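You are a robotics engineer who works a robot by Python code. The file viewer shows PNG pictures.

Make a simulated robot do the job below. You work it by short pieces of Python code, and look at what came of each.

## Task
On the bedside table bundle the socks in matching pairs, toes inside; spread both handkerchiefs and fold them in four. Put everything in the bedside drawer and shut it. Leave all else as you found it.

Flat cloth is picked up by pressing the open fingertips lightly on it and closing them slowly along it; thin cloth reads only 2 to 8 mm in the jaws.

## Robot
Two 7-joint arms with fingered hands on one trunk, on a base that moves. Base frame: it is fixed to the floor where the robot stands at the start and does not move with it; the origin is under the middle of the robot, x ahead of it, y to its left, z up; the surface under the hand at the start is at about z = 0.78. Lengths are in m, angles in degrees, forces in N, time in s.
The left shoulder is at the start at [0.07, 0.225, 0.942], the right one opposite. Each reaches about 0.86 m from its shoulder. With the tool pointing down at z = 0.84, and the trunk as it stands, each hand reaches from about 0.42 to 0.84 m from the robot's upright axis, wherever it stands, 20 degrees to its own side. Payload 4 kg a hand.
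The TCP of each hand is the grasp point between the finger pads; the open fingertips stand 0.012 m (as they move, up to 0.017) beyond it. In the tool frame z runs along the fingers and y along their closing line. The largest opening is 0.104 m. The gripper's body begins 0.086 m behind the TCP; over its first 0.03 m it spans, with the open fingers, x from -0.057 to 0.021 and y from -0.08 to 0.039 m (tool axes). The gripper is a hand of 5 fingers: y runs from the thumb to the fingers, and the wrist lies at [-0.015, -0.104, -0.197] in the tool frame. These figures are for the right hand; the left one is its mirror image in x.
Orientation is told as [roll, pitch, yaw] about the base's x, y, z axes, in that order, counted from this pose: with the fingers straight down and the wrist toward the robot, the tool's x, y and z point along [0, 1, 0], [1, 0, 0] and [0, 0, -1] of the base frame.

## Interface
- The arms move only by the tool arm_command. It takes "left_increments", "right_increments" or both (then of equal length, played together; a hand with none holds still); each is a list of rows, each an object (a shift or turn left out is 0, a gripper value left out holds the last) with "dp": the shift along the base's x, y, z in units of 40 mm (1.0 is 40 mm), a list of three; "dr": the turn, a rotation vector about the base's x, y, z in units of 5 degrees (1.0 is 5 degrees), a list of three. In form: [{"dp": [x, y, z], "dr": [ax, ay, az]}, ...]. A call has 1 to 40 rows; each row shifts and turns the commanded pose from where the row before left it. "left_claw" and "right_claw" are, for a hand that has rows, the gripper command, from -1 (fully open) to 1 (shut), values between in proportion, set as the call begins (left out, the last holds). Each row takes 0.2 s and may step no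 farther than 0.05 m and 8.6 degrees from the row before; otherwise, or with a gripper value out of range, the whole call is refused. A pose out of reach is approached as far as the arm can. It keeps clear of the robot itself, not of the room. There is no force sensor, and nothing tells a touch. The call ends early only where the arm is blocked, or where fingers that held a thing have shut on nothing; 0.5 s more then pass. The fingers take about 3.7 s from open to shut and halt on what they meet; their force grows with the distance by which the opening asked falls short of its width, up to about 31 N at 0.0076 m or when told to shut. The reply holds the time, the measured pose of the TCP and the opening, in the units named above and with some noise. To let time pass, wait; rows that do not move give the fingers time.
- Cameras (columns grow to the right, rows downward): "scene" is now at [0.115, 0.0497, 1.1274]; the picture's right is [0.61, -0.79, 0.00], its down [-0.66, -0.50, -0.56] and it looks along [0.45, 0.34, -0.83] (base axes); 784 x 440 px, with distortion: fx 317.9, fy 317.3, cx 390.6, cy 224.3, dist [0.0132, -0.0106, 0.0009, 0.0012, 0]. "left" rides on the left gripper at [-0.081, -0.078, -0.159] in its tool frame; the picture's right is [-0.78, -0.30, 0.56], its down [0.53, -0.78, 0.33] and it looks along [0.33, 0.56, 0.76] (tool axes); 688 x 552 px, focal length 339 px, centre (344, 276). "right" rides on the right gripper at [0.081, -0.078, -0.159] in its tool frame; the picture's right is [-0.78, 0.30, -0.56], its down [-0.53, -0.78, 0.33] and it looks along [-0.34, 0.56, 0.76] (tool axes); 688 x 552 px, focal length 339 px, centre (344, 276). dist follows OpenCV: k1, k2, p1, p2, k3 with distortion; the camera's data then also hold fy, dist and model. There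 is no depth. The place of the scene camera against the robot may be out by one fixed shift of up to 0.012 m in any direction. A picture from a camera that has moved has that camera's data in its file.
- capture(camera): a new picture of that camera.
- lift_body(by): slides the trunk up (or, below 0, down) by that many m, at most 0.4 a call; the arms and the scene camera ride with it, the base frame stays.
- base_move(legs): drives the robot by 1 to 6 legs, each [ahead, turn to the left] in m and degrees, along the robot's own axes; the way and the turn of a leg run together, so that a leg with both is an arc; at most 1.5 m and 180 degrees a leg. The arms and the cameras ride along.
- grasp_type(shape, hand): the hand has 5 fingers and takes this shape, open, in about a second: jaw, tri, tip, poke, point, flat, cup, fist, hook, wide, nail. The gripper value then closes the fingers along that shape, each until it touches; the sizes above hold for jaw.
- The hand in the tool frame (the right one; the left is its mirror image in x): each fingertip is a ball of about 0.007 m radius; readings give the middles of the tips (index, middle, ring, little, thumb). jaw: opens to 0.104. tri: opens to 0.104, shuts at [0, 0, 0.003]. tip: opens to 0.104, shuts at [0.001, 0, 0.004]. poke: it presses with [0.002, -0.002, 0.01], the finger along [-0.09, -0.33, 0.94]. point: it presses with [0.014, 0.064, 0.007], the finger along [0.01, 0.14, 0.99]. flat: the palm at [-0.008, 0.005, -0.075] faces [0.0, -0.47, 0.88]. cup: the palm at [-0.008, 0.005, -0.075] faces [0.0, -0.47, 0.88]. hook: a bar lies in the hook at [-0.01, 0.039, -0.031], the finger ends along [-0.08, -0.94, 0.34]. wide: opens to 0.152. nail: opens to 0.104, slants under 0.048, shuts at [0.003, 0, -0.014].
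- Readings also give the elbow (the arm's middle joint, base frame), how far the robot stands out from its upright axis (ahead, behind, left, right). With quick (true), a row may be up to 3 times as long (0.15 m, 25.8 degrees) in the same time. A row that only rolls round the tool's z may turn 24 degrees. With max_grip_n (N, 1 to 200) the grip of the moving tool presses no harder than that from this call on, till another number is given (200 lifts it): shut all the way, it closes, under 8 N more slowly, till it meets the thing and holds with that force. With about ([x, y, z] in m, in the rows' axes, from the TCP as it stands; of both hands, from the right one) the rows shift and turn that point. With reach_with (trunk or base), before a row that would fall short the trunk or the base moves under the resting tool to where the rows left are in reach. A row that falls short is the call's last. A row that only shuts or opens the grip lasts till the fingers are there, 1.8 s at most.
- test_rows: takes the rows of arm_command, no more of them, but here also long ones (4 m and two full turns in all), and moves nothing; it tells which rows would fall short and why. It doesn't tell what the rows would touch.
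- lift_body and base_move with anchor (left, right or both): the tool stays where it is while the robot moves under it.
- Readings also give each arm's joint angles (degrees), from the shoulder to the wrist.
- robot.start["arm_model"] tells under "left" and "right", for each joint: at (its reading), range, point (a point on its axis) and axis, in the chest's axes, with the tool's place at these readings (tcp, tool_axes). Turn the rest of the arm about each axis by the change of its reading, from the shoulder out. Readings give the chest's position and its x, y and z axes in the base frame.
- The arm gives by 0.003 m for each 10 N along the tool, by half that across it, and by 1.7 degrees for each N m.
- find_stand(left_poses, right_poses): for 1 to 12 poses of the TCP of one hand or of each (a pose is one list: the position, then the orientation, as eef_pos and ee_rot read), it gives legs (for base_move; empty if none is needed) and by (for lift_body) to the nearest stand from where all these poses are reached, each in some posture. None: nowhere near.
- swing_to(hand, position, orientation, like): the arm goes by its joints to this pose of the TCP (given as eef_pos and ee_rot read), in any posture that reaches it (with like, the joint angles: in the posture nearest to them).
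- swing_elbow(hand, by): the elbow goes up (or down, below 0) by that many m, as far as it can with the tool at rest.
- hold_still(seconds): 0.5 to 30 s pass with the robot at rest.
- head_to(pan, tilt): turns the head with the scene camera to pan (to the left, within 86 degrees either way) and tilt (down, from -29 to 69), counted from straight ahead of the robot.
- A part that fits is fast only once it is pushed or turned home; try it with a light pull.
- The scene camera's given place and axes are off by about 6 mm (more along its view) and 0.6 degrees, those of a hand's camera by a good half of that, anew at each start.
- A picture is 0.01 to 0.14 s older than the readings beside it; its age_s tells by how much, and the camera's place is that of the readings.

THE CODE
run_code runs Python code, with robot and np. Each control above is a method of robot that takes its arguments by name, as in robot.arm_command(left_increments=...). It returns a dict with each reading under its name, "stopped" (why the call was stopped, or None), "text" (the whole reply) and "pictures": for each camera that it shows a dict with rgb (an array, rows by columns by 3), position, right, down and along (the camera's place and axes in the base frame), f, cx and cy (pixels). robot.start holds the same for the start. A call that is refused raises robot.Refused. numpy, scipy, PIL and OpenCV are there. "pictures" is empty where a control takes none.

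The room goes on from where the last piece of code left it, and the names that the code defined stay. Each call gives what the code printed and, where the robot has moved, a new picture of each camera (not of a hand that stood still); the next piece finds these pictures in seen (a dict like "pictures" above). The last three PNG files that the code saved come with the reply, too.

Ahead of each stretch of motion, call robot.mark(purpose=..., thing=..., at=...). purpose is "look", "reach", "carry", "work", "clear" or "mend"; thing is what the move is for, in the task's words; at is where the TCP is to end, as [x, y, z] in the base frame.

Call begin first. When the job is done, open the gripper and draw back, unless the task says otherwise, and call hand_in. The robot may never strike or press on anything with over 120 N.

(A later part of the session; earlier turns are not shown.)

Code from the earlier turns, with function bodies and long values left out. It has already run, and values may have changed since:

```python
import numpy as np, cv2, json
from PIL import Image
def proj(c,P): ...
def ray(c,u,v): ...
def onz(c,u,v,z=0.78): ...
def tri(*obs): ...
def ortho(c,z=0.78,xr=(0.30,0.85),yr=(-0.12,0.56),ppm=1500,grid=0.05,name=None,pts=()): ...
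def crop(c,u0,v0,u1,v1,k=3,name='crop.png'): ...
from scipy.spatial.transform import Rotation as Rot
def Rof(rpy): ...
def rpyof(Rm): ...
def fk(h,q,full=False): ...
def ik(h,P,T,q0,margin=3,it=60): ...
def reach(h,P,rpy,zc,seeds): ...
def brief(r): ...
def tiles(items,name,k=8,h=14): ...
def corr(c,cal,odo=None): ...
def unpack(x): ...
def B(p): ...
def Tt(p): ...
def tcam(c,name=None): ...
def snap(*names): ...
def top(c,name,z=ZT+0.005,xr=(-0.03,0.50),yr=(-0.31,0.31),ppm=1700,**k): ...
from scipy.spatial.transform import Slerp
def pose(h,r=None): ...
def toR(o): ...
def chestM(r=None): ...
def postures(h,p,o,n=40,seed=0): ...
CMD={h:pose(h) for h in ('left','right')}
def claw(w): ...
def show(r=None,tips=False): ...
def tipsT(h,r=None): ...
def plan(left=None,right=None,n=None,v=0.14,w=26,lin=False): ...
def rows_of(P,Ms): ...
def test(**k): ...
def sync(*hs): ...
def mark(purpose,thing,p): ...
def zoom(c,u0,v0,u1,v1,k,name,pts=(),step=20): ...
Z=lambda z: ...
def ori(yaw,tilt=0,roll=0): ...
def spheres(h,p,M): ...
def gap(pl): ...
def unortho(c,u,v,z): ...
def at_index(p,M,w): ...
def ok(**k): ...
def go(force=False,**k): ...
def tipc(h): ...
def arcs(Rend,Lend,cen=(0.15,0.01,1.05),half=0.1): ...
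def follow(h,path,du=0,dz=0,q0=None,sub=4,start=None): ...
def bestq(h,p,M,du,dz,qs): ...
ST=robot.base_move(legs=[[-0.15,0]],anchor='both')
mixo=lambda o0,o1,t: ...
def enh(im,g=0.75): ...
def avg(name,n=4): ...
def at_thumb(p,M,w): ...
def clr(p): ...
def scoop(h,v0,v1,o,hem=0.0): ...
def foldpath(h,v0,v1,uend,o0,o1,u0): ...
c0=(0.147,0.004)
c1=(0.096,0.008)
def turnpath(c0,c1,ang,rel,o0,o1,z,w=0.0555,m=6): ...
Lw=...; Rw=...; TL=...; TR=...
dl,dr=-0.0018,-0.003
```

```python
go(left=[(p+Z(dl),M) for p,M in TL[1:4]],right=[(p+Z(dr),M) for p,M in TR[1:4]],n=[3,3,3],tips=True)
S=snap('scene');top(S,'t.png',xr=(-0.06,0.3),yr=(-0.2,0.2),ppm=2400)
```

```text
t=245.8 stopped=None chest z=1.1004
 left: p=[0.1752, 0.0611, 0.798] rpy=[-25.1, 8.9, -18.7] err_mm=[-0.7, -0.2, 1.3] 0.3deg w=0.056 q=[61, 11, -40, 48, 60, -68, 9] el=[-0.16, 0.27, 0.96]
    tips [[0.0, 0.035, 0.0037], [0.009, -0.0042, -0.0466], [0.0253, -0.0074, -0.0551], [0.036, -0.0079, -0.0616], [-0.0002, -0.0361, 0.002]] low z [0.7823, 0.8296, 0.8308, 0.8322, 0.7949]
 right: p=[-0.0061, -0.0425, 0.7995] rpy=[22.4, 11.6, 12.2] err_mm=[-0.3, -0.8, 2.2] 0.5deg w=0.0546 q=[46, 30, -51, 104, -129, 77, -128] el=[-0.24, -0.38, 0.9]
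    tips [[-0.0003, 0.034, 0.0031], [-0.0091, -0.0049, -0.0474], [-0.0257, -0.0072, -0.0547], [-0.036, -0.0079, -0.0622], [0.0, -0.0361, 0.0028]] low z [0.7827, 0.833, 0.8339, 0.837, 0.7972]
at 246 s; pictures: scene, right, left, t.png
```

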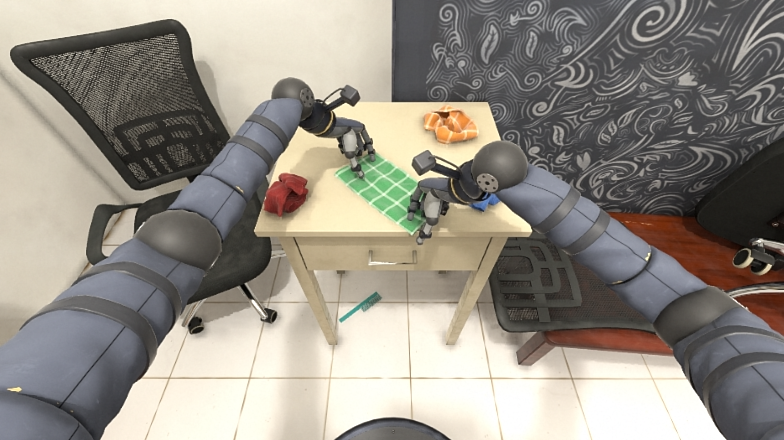

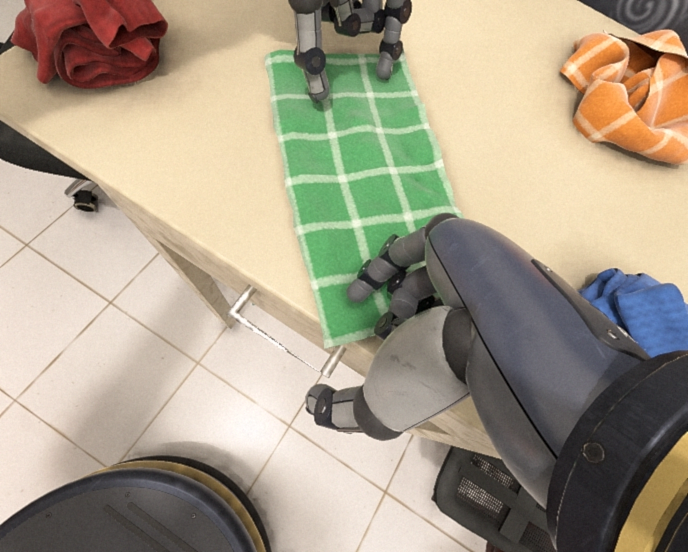

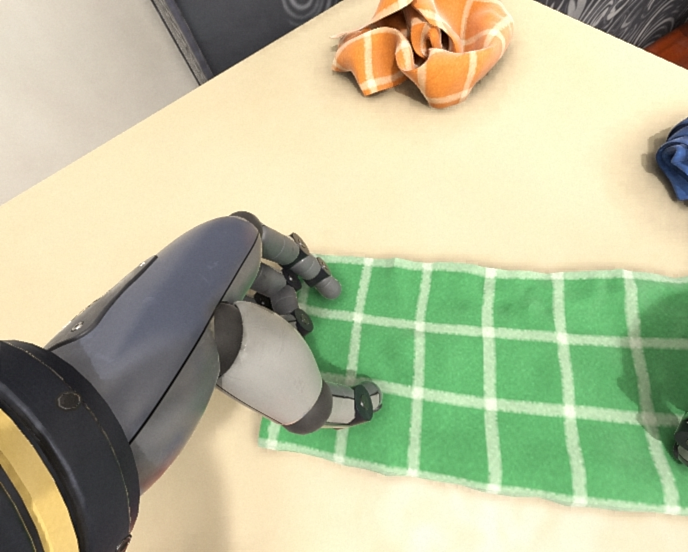

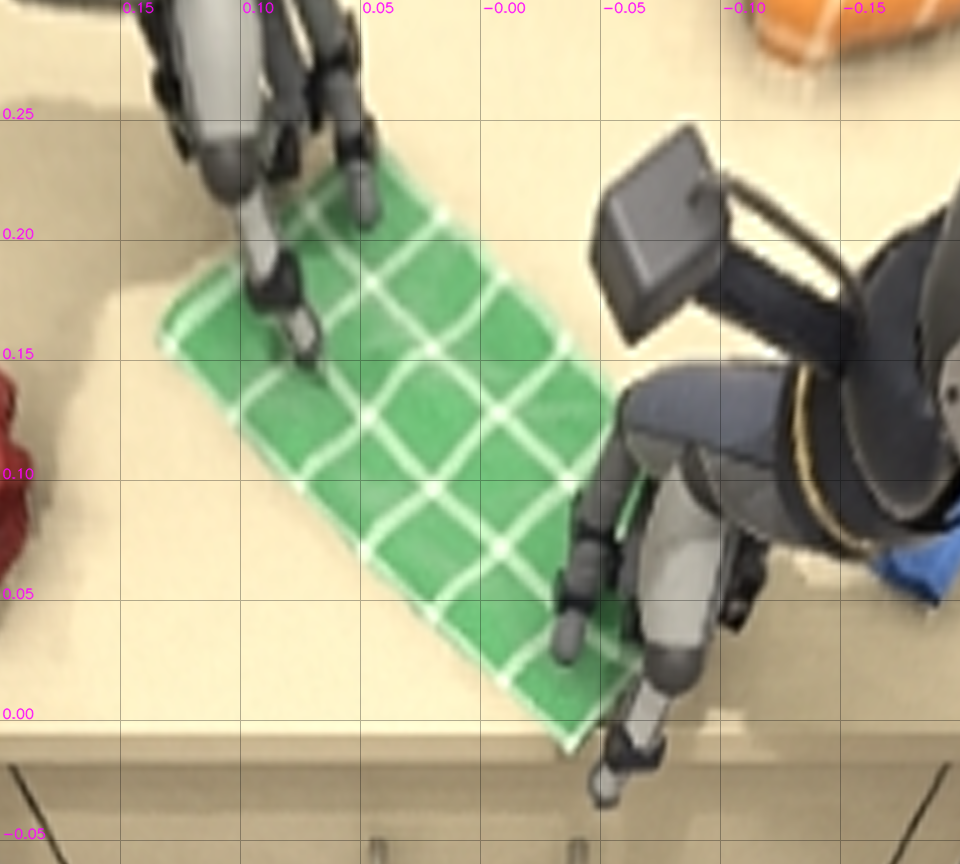

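```python
go(left=[(p+Z(dl),M) for p,M in TL[4:]],right=[(p+Z(dr),M) for p,M in TR[4:]],n=[3,3,3],tips=True)
S,Lc,Rc=snap('scene','left','right');top(S,'t.png',xr=(-0.06,0.3),yr=(-0.2,0.2),ppm=2400)
```

```text
t=248.1 stopped=None chest z=1.1011
 left: p=[0.162, -0.0127, 0.7984] rpy=[-27.8, 8.8, -24.8] err_mm=[-0.2, -0.7, 1.8] 0.3deg w=0.0574 q=[63, 3, -40, 42, 61, -67, 6] el=[-0.15, 0.23, 0.96]
    tips [[-0.0001, 0.0344, 0.005], [0.009, -0.0042, -0.0466], [0.0253, -0.0074, -0.0551], [0.036, -0.0079, -0.0616], [-0.0002, -0.0361, 0.002]] low z [0.7818, 0.8286, 0.829, 0.8299, 0.7953]
 right: p=[-0.026, 0.0309, 0.7999] rpy=[25.0, 11.8, 14.8] err_mm=[-0.3, -0.8, 2.6] 0.3deg w=0.0542 q=[46, 21, -55, 103, -134, 77, -123] el=[-0.22, -0.33, 0.89]
    tips [[0.0, 0.034, 0.0035], [-0.0091, -0.0049, -0.0474], [-0.0257, -0.0072, -0.0547], [-0.036, -0.0079, -0.0622], [0.0, -0.0361, 0.0028]] low z [0.7828, 0.8322, 0.8323, 0.8348, 0.7978]
at 248 s; pictures: scene, right, left, t.png
```

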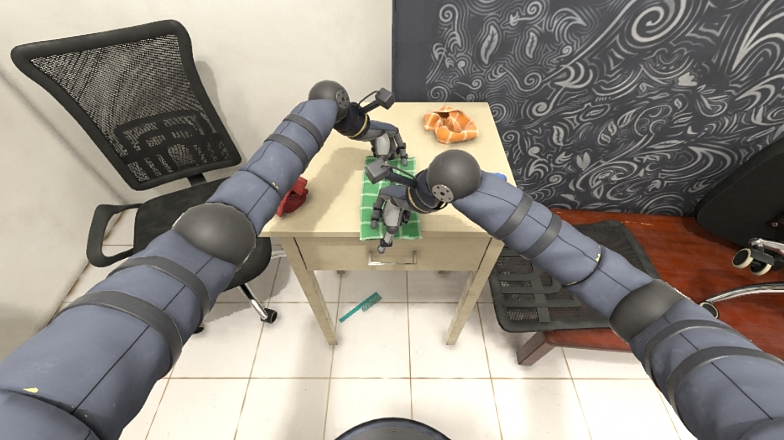

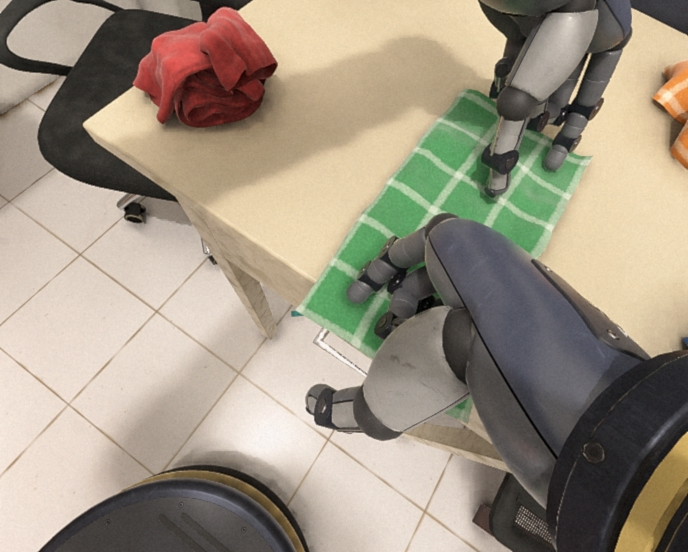

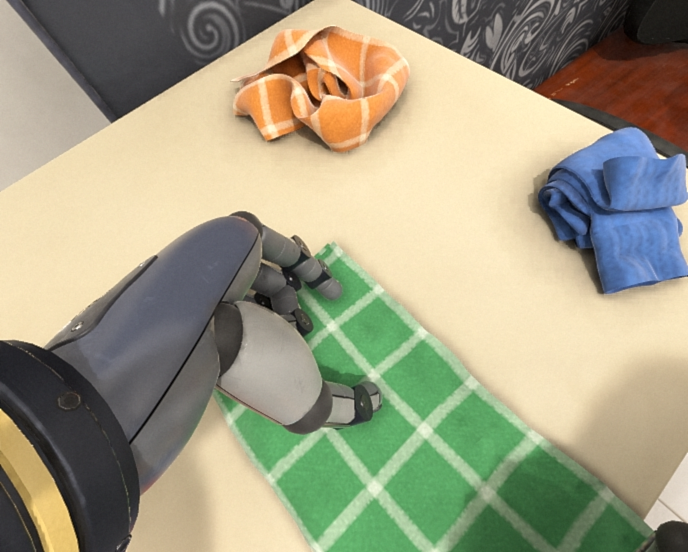

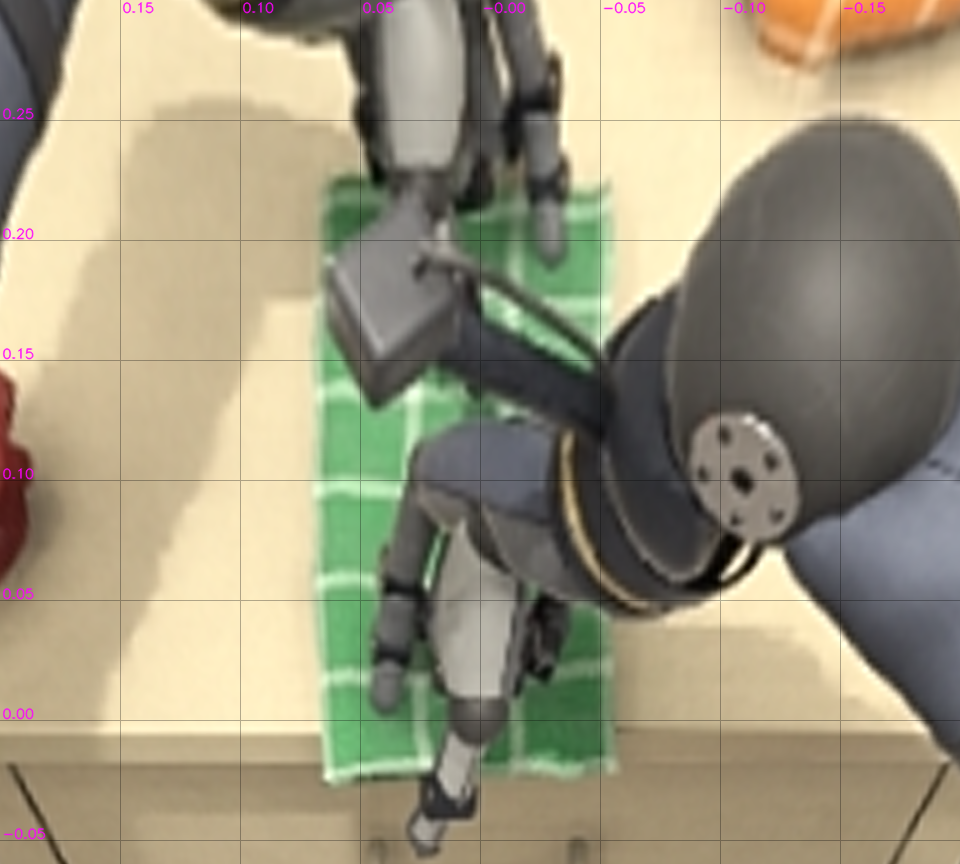

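```python
def thumbs(v,o,w=0.04,ue=-0.0135):
    M=ori(*o); P=[(-0.035,v,0.762),(ue-0.003,v,0.757),(ue,v,0.768),(ue,v,0.786)]
    return [(at_thumb(p,M,w),M) for p in P]
l0,r0=CMD['left'],CMD['right']
for oe,of in [((25,55,25),(0,-20,36)),((25,55,25),(5,-15,36)),((30,52,25),(5,-12,36))]:
    mo=lambda o:(-o[0],o[1],-o[2])
    EL=thumbs(0.051,mo(oe));ER=thumbs(-0.044,oe)
    hl=Slerp([0,1],Rot.from_matrix([l0[1],EL[0][1]]));hr=Slerp([0,1],Rot.from_matrix([r0[1],ER[0][1]]))
    Lw=[(l0[0]+[-0.004,0,0],None),(l0[0]+[-0.004,0.002,0.02],None),((0.09,0.05,0.85),hl(0.35).as_matrix()),((-0.02,0.06,0.825),hl(0.85).as_matrix())]+EL
    Rw=[(r0[0]+[-0.004,0,0],None),(r0[0]+[-0.006,-0.004,0.02],None),((-0.045,-0.035,0.825),hr(0.45).as_matrix()),((-0.04,-0.048,0.805),hr(0.9).as_matrix())]+ER
    print(oe,ok(left=Lw,right=Rw,n=[2,2,6,6,3,2,2,3]))
    FL=foldpath('left',0.048,0.05,0.205,mo(oe),mo(of),-0.008);FR=foldpath('right',-0.041,-0.043,0.205,oe,of,-0.008)
    print('   fold',of,ok(left=Lw+FL,right=Rw+FR,n=[1,1,4,4,2,1,1,1,3,4,4,4,5]))
```

```text
(25, 55, 25) (True, 'every row is in reach', np.float64(0.053))
   fold (0, -20, 36) (True, 'every row is in reach', np.float64(0.053))
(25, 55, 25) (True, 'every row is in reach', np.float64(0.053))
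   fold (5, -15, 36) (True, 'every row is in reach', np.float64(0.053))
(30, 52, 25) (True, 'every row is in reach', np.float64(0.049))
   fold (5, -12, 36) (True, 'every row is in reach', np.float64(0.049))
at 248 s; pictures: scene
```

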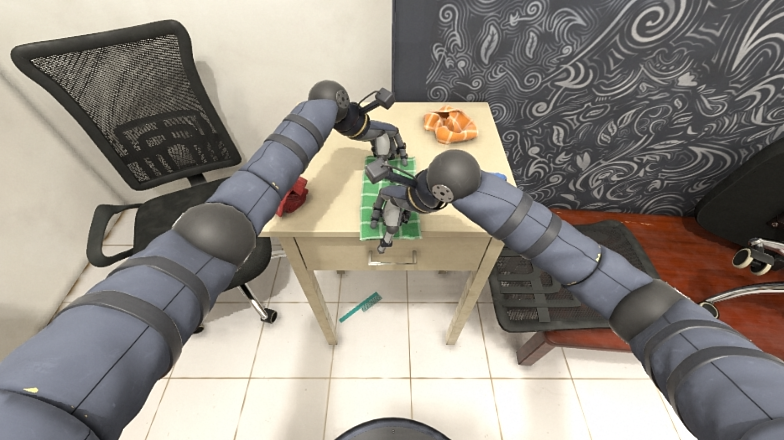

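```python
oe,of=(25,55,25),(0,-20,36)
EL=thumbs(0.051,mo(oe),w=0.055);ER=thumbs(-0.044,oe,w=0.055)
hl=Slerp([0,1],Rot.from_matrix([l0[1],EL[0][1]]));hr=Slerp([0,1],Rot.from_matrix([r0[1],ER[0][1]]))
Lw=[(l0[0]+[-0.004,0,0],None),(l0[0]+[-0.004,0.002,0.02],None),((0.09,0.05,0.85),hl(0.35).as_matrix()),((-0.02,0.06,0.83),hl(0.85).as_matrix())]+EL
Rw=[(r0[0]+[-0.004,0,0],None),(r0[0]+[-0.006,-0.004,0.02],None),((-0.04,-0.035,0.825),hr(0.45).as_matrix()),((-0.035,-0.048,0.808),hr(0.9).as_matrix())]+ER
nn=[2,2,6,6,3,2,2,3]
pl=plan(left=Lw,right=Rw,n=nn)
def handpts(h):
    m=1 if h=='right' else -1
    return np.vstack([np.array(ST[h+'_fingertips']),np.array([[-0.011,0.035,-0.035],[-0.028,0.03,-0.045],[-0.045,0.025,-0.055],[-0.05,0.0,-0.1]])*[m,1,1]])
for h in pl: print(h,np.round([min(clr(p+M@t) for p,M in list(zip(*pl[h]))[4:]) for t in handpts(h)],3))
print(ok(left=Lw,right=Rw,n=nn))
```

```text
left [0.026 0.029 0.025 0.024 0.01  0.051 0.048 0.045 0.048]
right [0.026 0.029 0.024 0.024 0.01  0.051 0.048 0.045 0.048]
(True, 'every row is in reach', np.float64(0.049))
at 248 s; pictures: scene
```

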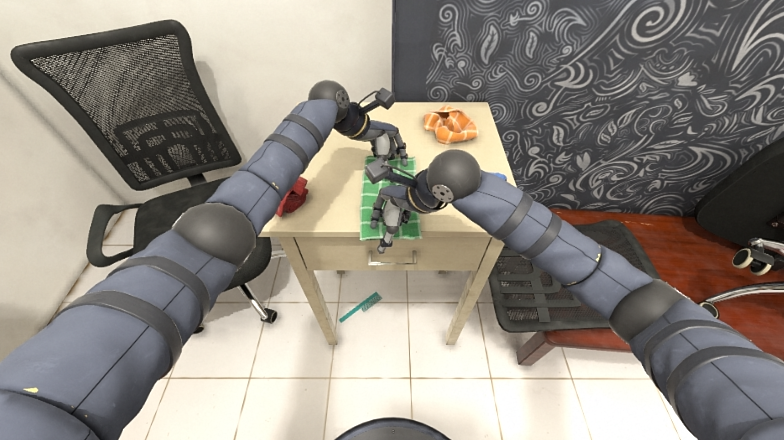

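```python
def thumbs(v,o,w=0.04,ue=-0.0135):
    M=ori(*o); P=[(-0.043,v,0.763),(ue-0.004,v,0.755),(ue,v,0.764),(ue,v,0.786)]
    return [(at_thumb(p,M,w),M) for p in P]
EL=thumbs(0.051,mo(oe),w=0.055);ER=thumbs(-0.044,oe,w=0.055)
Lw=[(l0[0]+[-0.004,0,0],None),(l0[0]+[-0.004,0.002,0.02],None),((0.09,0.05,0.85),hl(0.35).as_matrix()),((-0.022,0.058,0.83),hl(0.85).as_matrix())]+EL[:3]
Rw=[(r0[0]+[-0.004,0,0],None),(r0[0]+[-0.006,-0.004,0.02],None),((-0.036,-0.03,0.825),hr(0.45).as_matrix()),((-0.032,-0.04,0.808),hr(0.9).as_matrix())]+ER[:3]
mark('reach','green handkerchief: corners of the short side',ER[2][0])
go(left=Lw,right=Rw,n=[2,2,6,6,3,2,2],tips=True)
S,Lc,Rc=snap('scene','left','right');top(S,'t.png',xr=(-0.06,0.3),yr=(-0.2,0.2),ppm=2400)
```

```text
t=253.2 stopped=None chest z=1.1008
 left: p=[0.0034, 0.0438, 0.7948] rpy=[-25.1, -54.9, -24.7] err_mm=[-0.1, -0.7, 0.2] 0.2deg w=0.0553 q=[20, 42, -53, 103, 55, 12, 0] el=[-0.35, 0.43, 0.86]
    tips [[0.0003, 0.0338, 0.0037], [0.009, -0.0042, -0.0466], [0.0253, -0.0074, -0.0551], [0.036, -0.0079, -0.0616], [-0.0002, -0.0361, 0.002]] low z [0.8135, 0.8064, 0.8043, 0.8046, 0.7573]
 right: p=[0.0032, -0.038, 0.7952] rpy=[25.1, -55.0, 24.9] err_mm=[-0.3, -0.5, 0.6] 0.1deg w=0.0556 q=[16, 37, -46, 103, -153, -8, -156] el=[-0.37, -0.41, 0.84]
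    tips [[0.0, 0.034, 0.0035], [-0.0091, -0.0049, -0.0474], [-0.0257, -0.0072, -0.0547], [-0.036, -0.0079, -0.0622], [0.0, -0.0351, 0.0031]] low z [0.8142, 0.8066, 0.8045, 0.8053, 0.7578]
at 253 s; pictures: scene, right, left, t.png
```

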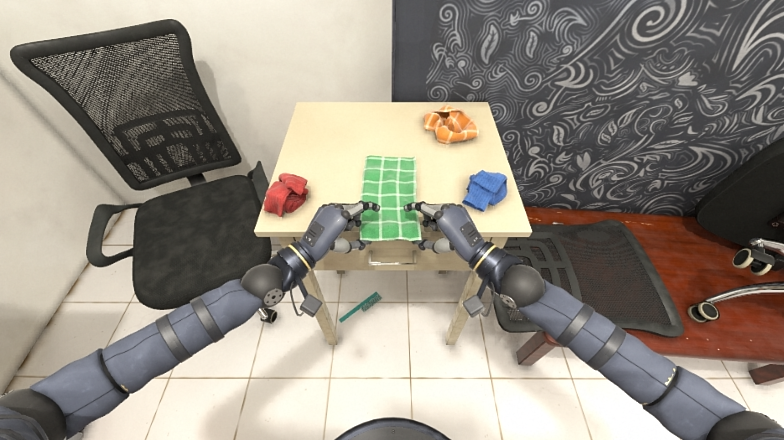

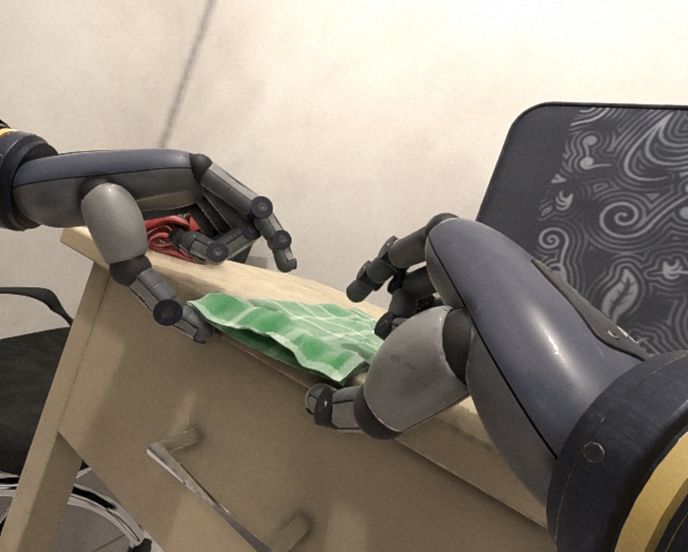

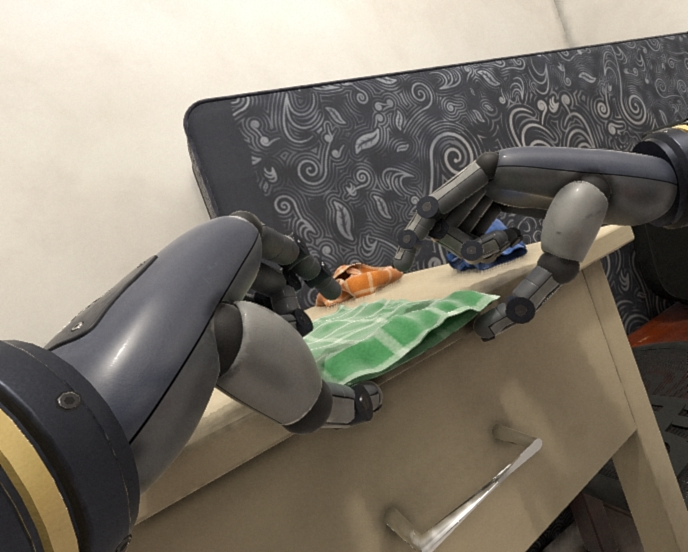

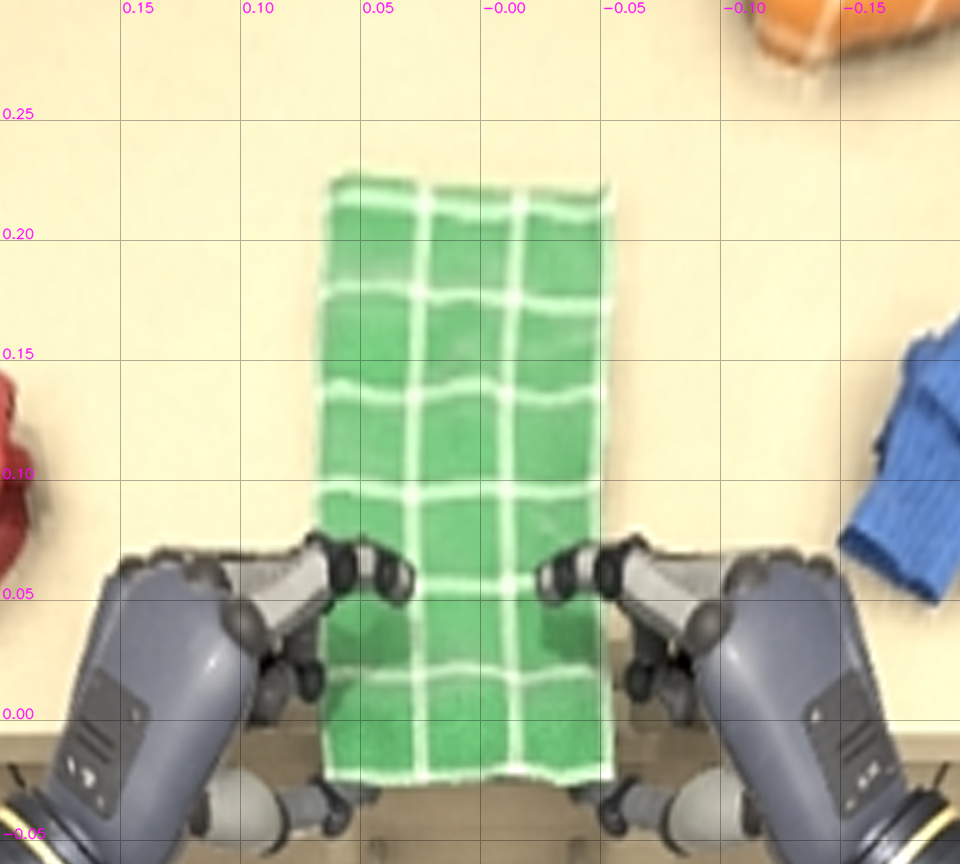

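```python
tl,tr=tipsT('left')[4],tipsT('right')[4]
zoom(Lc,300,270,520,420,5,'l.png',pts=[tl,tr]);zoom(Rc,160,275,380,425,5,'r.png',pts=[tl,tr]);zoom(S,345,220,440,255,10,'s.png',pts=[tl,tr])
```

```text
at 253 s; pictures: l.png, r.png, s.png
```

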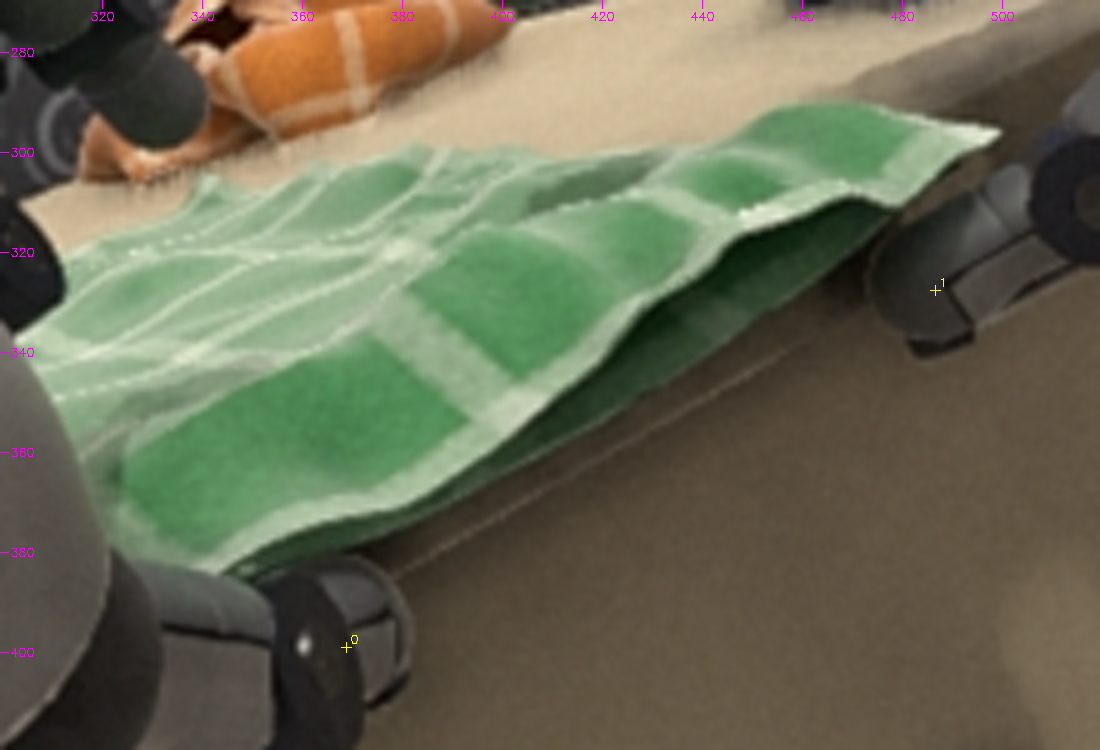

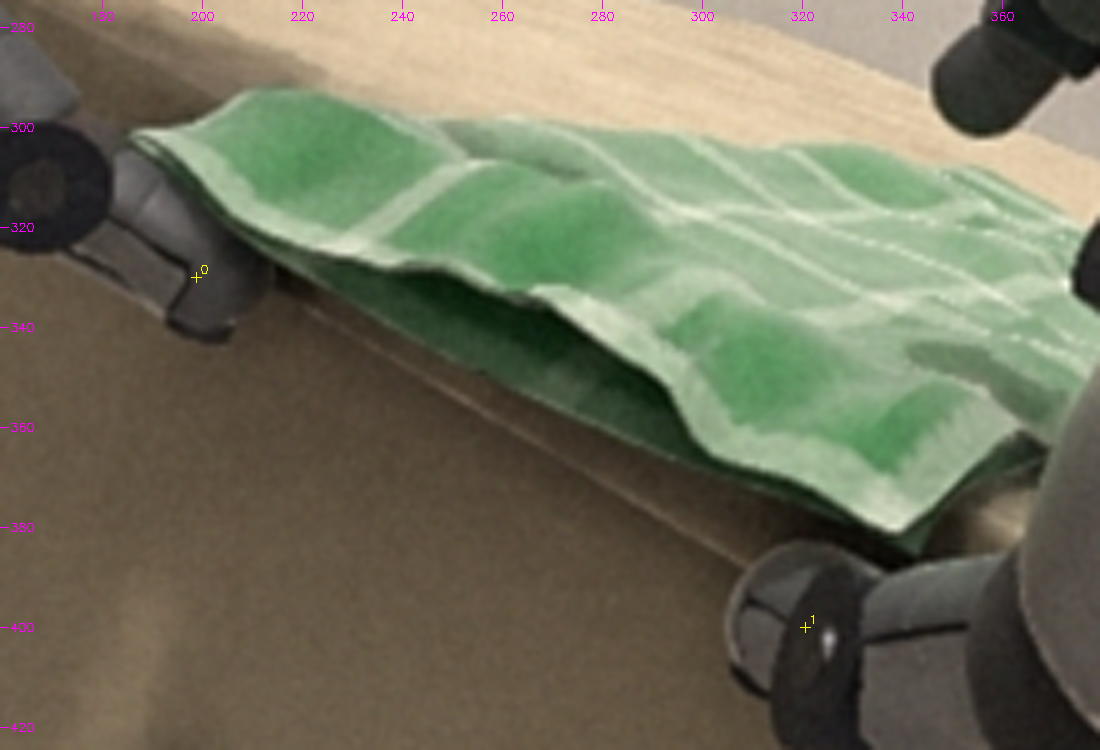

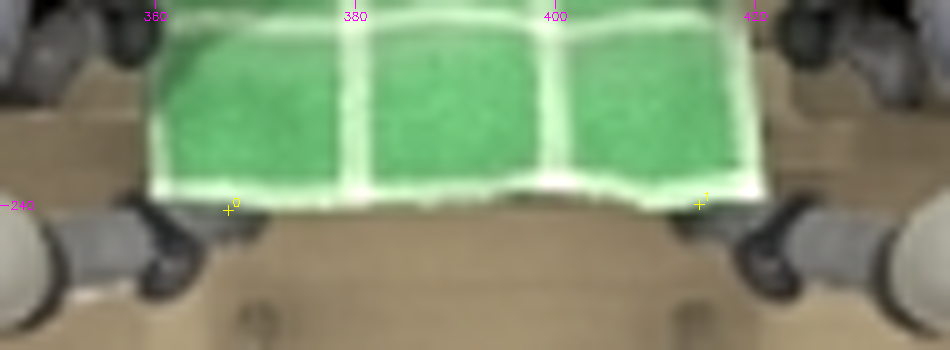

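```python
print(tri((Rc,186,301),(S,360,239)),tri((Lc,499,296),(Rc,339,381),(S,421,239)))
go(left=EL[3:],right=ER[3:],n=[3],quiet=True)
yl,yr=CMD['left'][1][:,1],CMD['right'][1][:,1]
go(left=[(CMD['left'][0]-0.017*yl+[0.002,0,0],None)],right=[(CMD['right'][0]-0.017*yr+[0.002,0,0],None)],n=[10],lw=0,rw=0,grip=12,tips=True)
S,Lc,Rc=snap('scene','left','right');top(S,'t.png',xr=(-0.06,0.3),yr=(-0.2,0.2),ppm=2400)
a=zoom(Lc,300,240,520,390,3,None);b=zoom(Rc,160,240,380,390,3,None);Image.fromarray(enh(np.hstack([a,b]))).save('l.png')
```

```text
(array([-0.02046199,  0.0641968 ,  0.77851987]), [0.0004, 0.0004]) (array([-0.02298466, -0.05468607,  0.78195324]), [0.0007, 0.0008, 0.001])
t=259.1 stopped=None chest z=1.1008
 left: p=[-0.0037, 0.0474, 0.8032] rpy=[-25.1, -54.9, -24.7] err_mm=[-0.3, -1.2, 0.5] 0.2deg w=0.0 q=[18, 43, -50, 106, 55, 11, 0] el=[-0.36, 0.44, 0.86]
    tips [[-0.0014, 0.0053, 0.0053], [0.0087, -0.0019, -0.0594], [0.0243, -0.0036, -0.0656], [0.0375, -0.005, -0.0698], [0.0003, -0.0069, 0.0039]] low z [0.7981, 0.8235, 0.8215, 0.8193, 0.7885]
 right: p=[-0.0035, -0.0416, 0.8039] rpy=[25.1, -55.0, 24.9] err_mm=[-0.2, 0.0, 1.2] 0.1deg w=0.0 q=[14, 38, -44, 105, -153, -6, -156] el=[-0.38, -0.42, 0.84]
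    tips [[0.0037, 0.0045, 0.0043], [-0.0071, -0.0015, -0.0589], [-0.0253, -0.0038, -0.0652], [-0.0379, -0.0054, -0.0705], [-0.0002, -0.0071, 0.0029]] low z [0.7993, 0.8245, 0.8215, 0.8199, 0.7895]
at 259 s; pictures: scene, right, left, t.png, l.png
```

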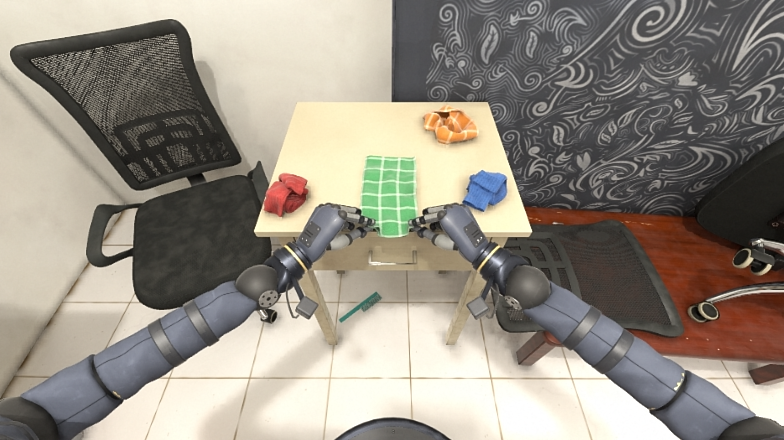

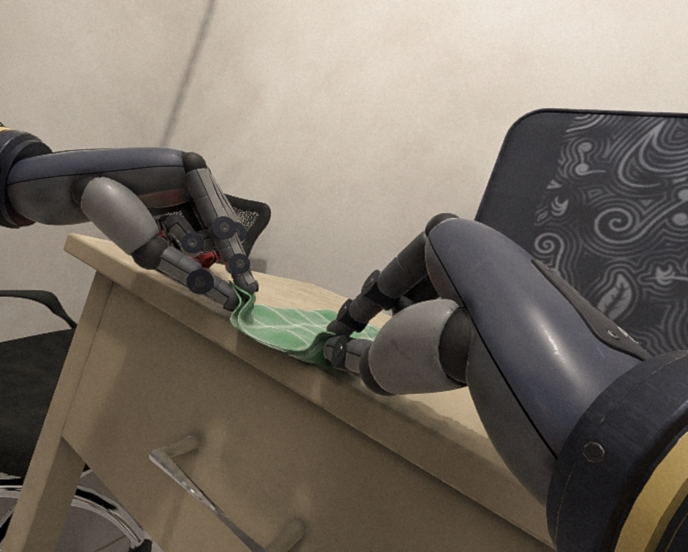

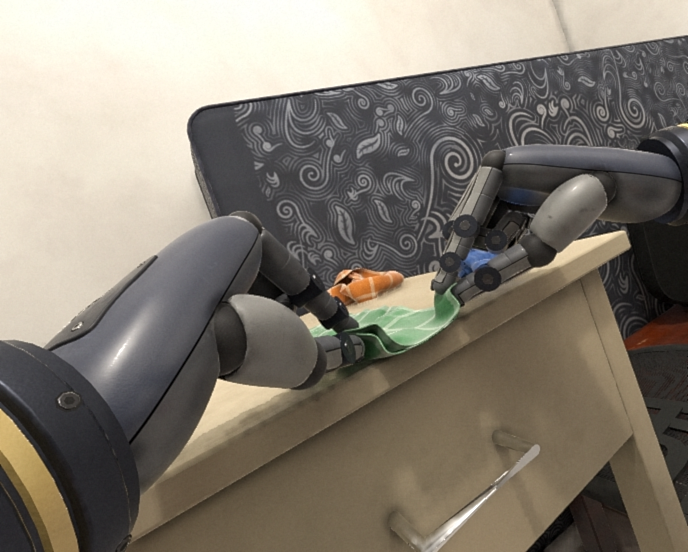

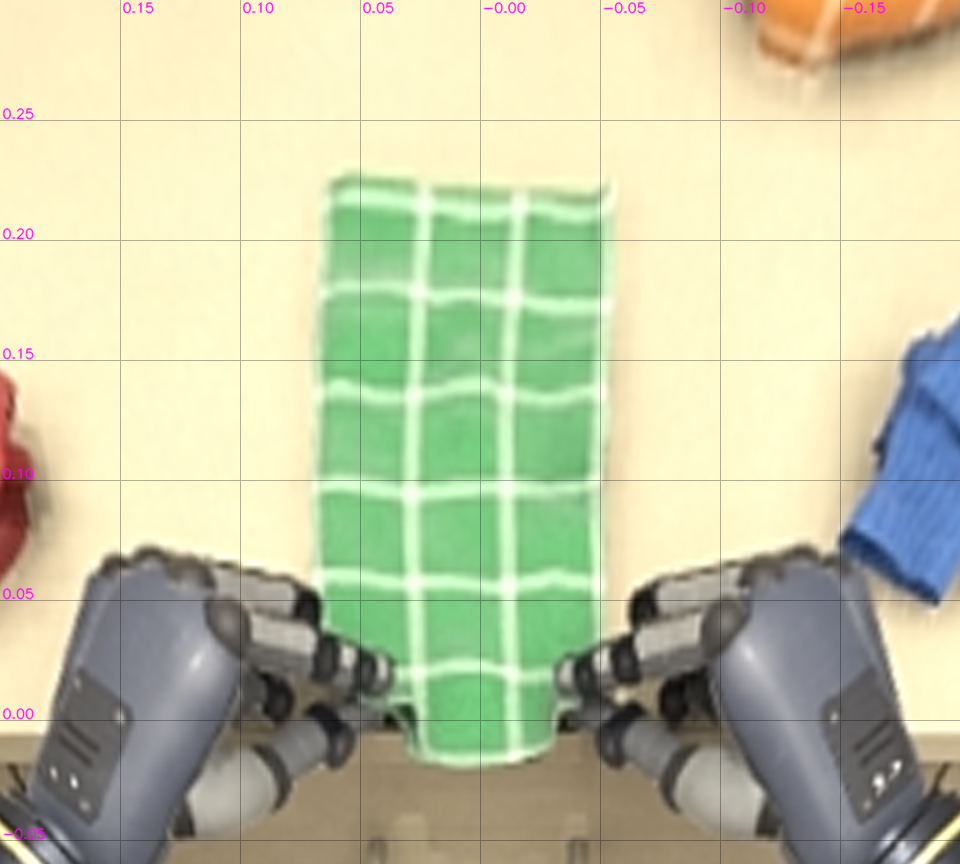

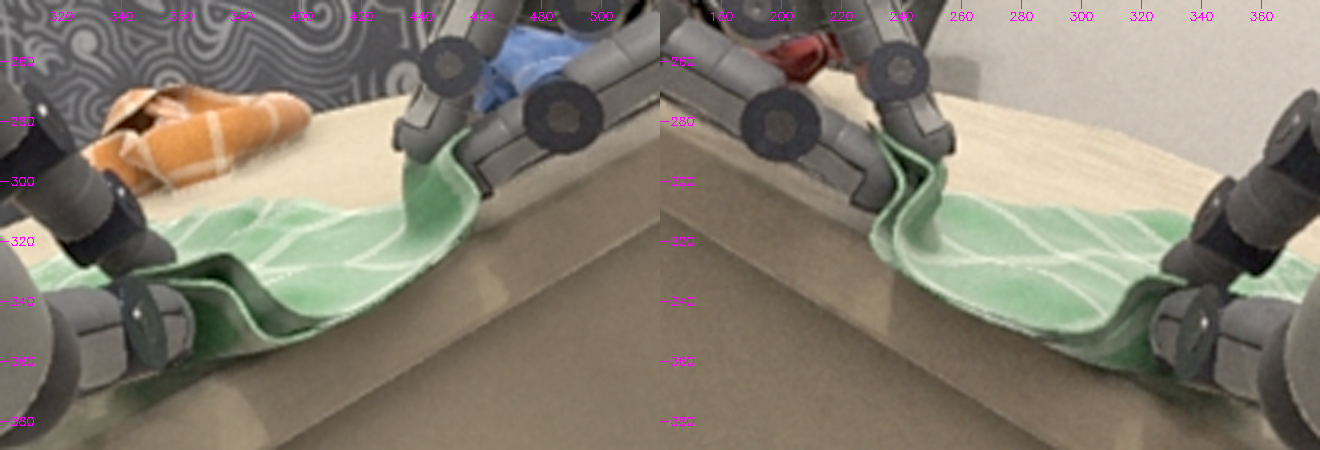

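```python
def foldpath2(v0,v1,u0,uend,o0,o1,zend=0.804):
    T=[(0.05,0.5,0.822,0.15),(0.28,0.9,0.853,0.4),(0.55,1,0.870,0.65),(0.85,1,0.842,0.9),(1,1,zend,1)]
    return [((u0+(uend-u0)*a,v0+(v1-v0)*b,z),mixo(o0,o1,t)) for a,b,z,t in T]
for of in [(0,-22,36),(0,-20,36),(0,-16,36),(0,-12,34)]:
    FL=foldpath2(0.048,0.055,-0.003,0.21,mo(oe),mo(of));FR=foldpath2(-0.0415,-0.047,-0.003,0.206,oe,of)
    r=ok(left=FL,right=FR,n=[3,4,4,4,5]);print(of,r)
    if r[0]: break
mark('work','green handkerchief: second fold',FR[-1][0])
go(left=FL,right=FR,n=[3,4,4,4,5],tips=True)
S,Lc,Rc=snap('scene','left','right');top(S,'t.png',xr=(0.0,0.3),yr=(-0.2,0.2),ppm=2400)
```

```text
(0, -22, 36) (True, 'every row is in reach', np.float64(0.057))
t=263.5 stopped=None chest z=1.1003
 left: p=[0.2094, 0.0542, 0.8042] rpy=[-36.0, 21.9, -0.2] err_mm=[-0.6, -0.8, 0.2] 0.3deg w=0.0 q=[69, 1, -25, 24, 50, -68, 22] el=[-0.14, 0.22, 1.0]
    tips [[-0.0023, 0.0058, 0.0048], [0.0087, -0.0019, -0.0594], [0.0243, -0.0036, -0.0656], [0.0375, -0.005, -0.0698], [0.0006, -0.006, 0.0031]] low z [0.7927, 0.8378, 0.8345, 0.831, 0.7968]
 right: p=[0.2055, -0.0466, 0.8049] rpy=[36.1, 21.9, -0.0] err_mm=[-0.5, 0.4, 0.9] 0.2deg w=0.0 q=[70, 3, -41, 25, -116, 65, -154] el=[-0.14, -0.23, 1.0]
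    tips [[0.0037, 0.0045, 0.0043], [-0.0071, -0.0015, -0.0589], [-0.0253, -0.0038, -0.0652], [-0.0379, -0.0054, -0.0705], [0.0, -0.0058, 0.0028]] low z [0.795, 0.8387, 0.8344, 0.832, 0.798]
at 264 s; pictures: scene, right, left, t.png
```

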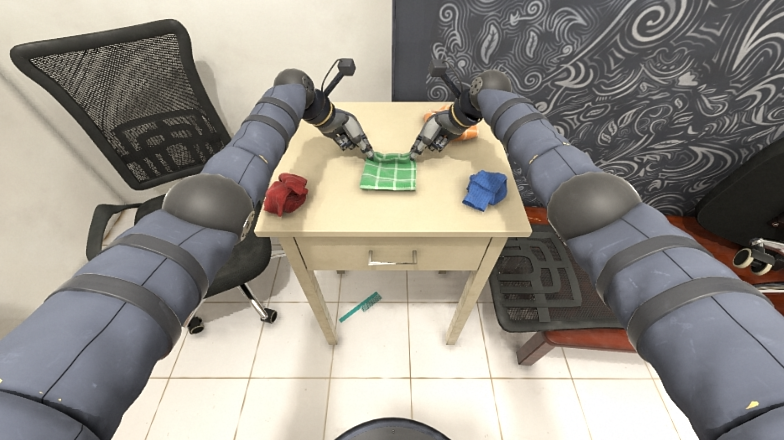

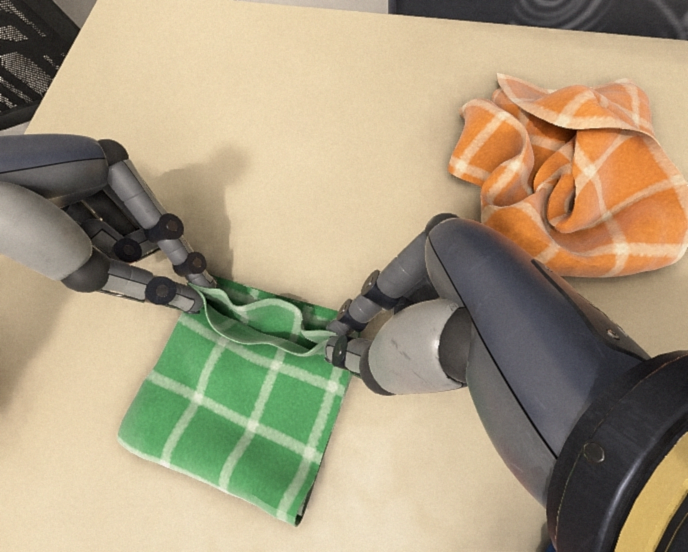

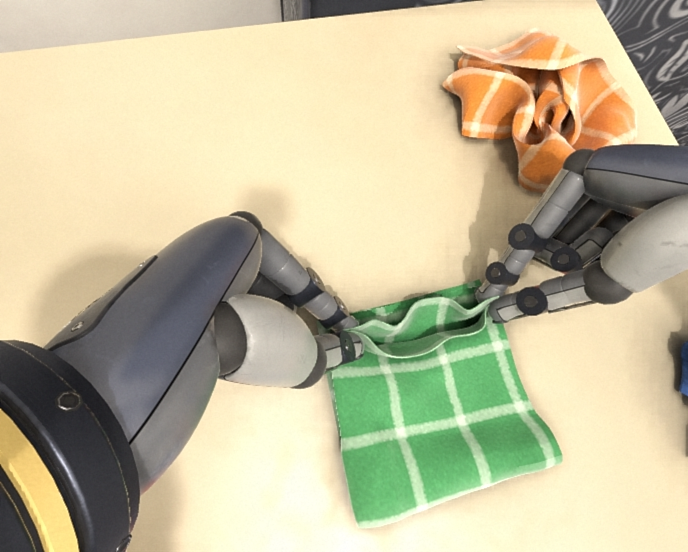

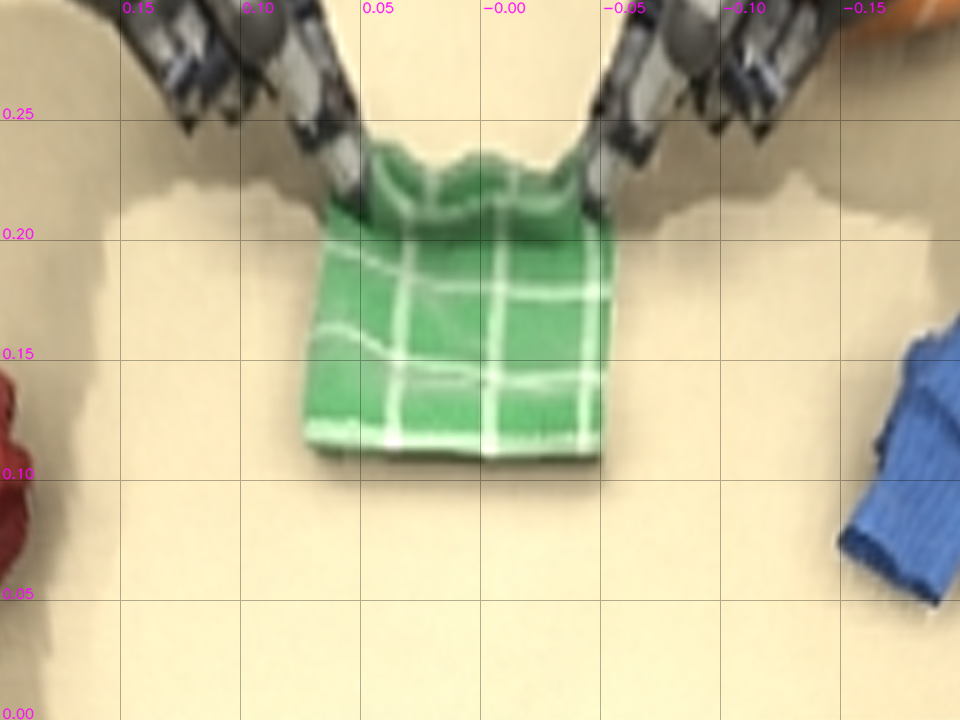

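```python
go(left=[((0.209,0.059,0.803),None)],right=[((0.206,-0.052,0.803),None)],n=[2],quiet=True)
Lw=[((0.213,0.061,0.809),ori(0,-13,-35)),((0.219,0.068,0.816),ori(0,-8,-33)),((0.205,0.085,0.845),ori(-5,-6,-28))]
Rw=[((0.211,-0.054,0.809),ori(0,-13,35)),((0.218,-0.061,0.816),ori(0,-8,33)),((0.2,-0.08,0.85),ori(5,-4,28))]
mark('clear','green handkerchief',Rw[-1][0])
go(left=Lw,right=Rw,n=[5,4,3],lw=0.055,rw=0.055,grip=200,tips=True)
S,Lc,Rc=snap('scene','left','right')
top(S,'t.png',xr=(0.0,0.48),yr=(-0.29,0.29),ppm=1900)
```

```text
t=267.6 stopped=None chest z=1.0996
 left: p=[0.2041, 0.0848, 0.8448] rpy=[-27.9, 6.0, -5.1] err_mm=[-0.9, -0.2, -0.2] 0.2deg w=0.0553 q=[59, 10, -27, 55, 46, -70, 22] el=[-0.16, 0.27, 0.95]
    tips [[0.0, 0.0346, 0.0035], [0.0084, -0.004, -0.0467], [0.0258, -0.0066, -0.0548], [0.037, -0.008, -0.0617], [0.0005, -0.0359, 0.0032]] low z [0.8311, 0.8754, 0.8746, 0.8756, 0.8385]
 right: p=[0.1998, -0.0801, 0.8506] rpy=[28.0, 3.9, 4.9] err_mm=[-0.2, -0.1, 0.6] 0.2deg w=0.0556 q=[62, 16, -43, 59, -123, 63, -151] el=[-0.17, -0.31, 0.96]
    tips [[-0.0003, 0.0352, 0.0043], [-0.0073, -0.0026, -0.0469], [-0.0249, -0.0061, -0.0546], [-0.0369, -0.0075, -0.0618], [0.0003, -0.0348, 0.0026]] low z [0.8373, 0.8817, 0.8804, 0.8813, 0.8438]
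at 268 s; pictures: scene, right, left, t.png
```

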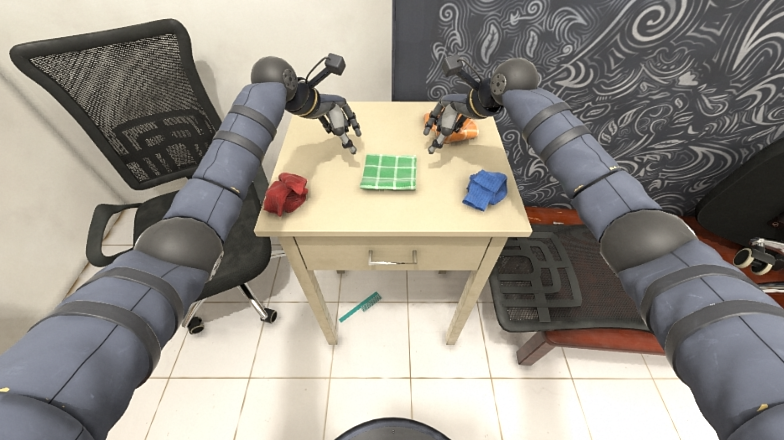

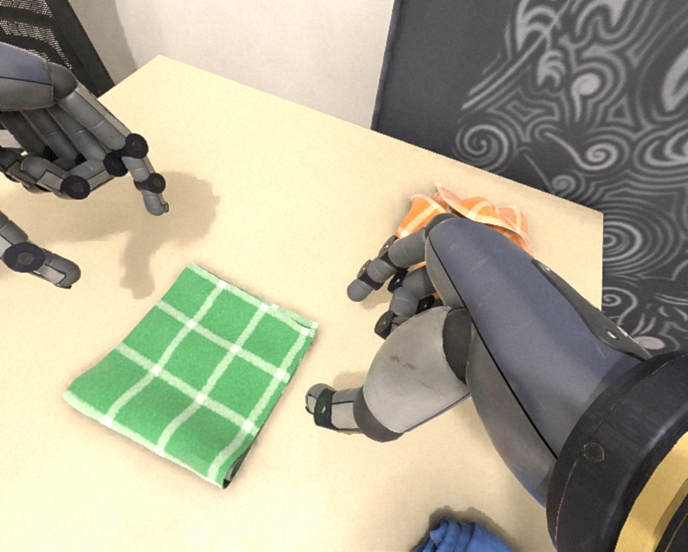

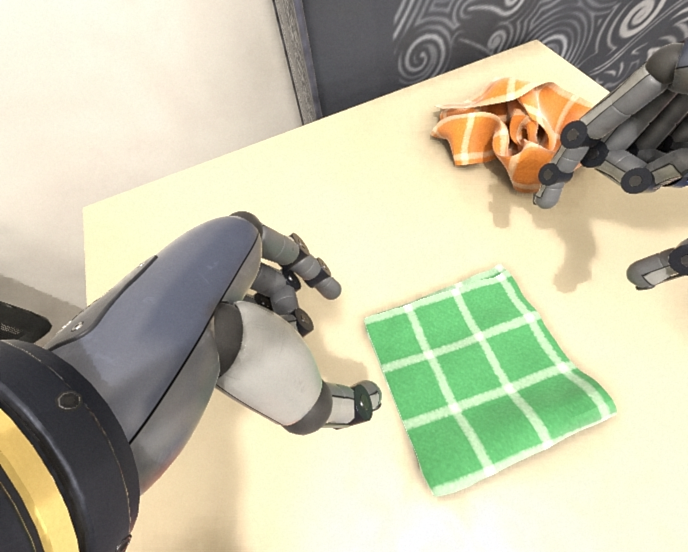

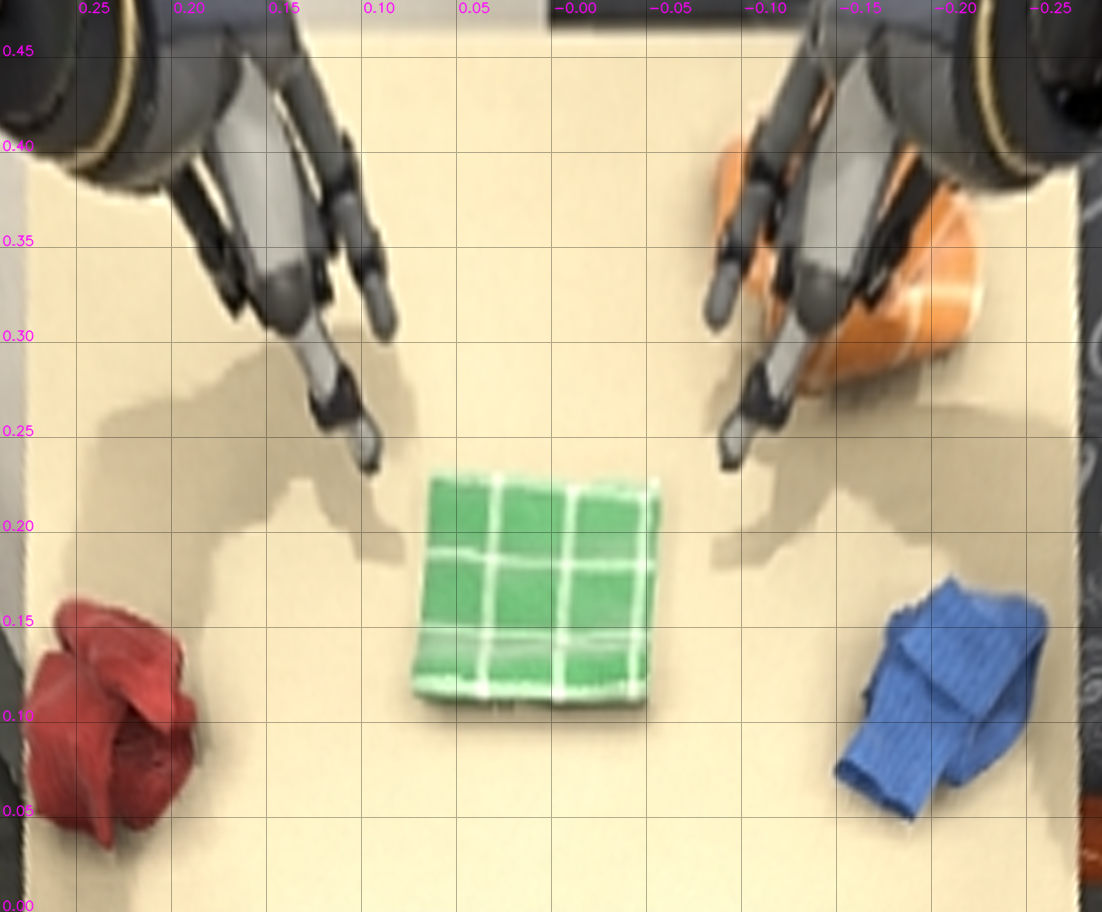

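```python
S,Lc,Rc=avg('scene'),avg('left'),avg('right')
zoom(Lc,420,65,600,205,6,'l.png',step=10);zoom(S,410,95,490,155,12,'s.png',step=10)
print(ST['stands out'],ST['trunk travel left (down, up)'])
```

```text
[0.79, 0.27, 0.35, 0.38] [-0.596, 0.344]
at 268 s; pictures: l.png, s.png
```

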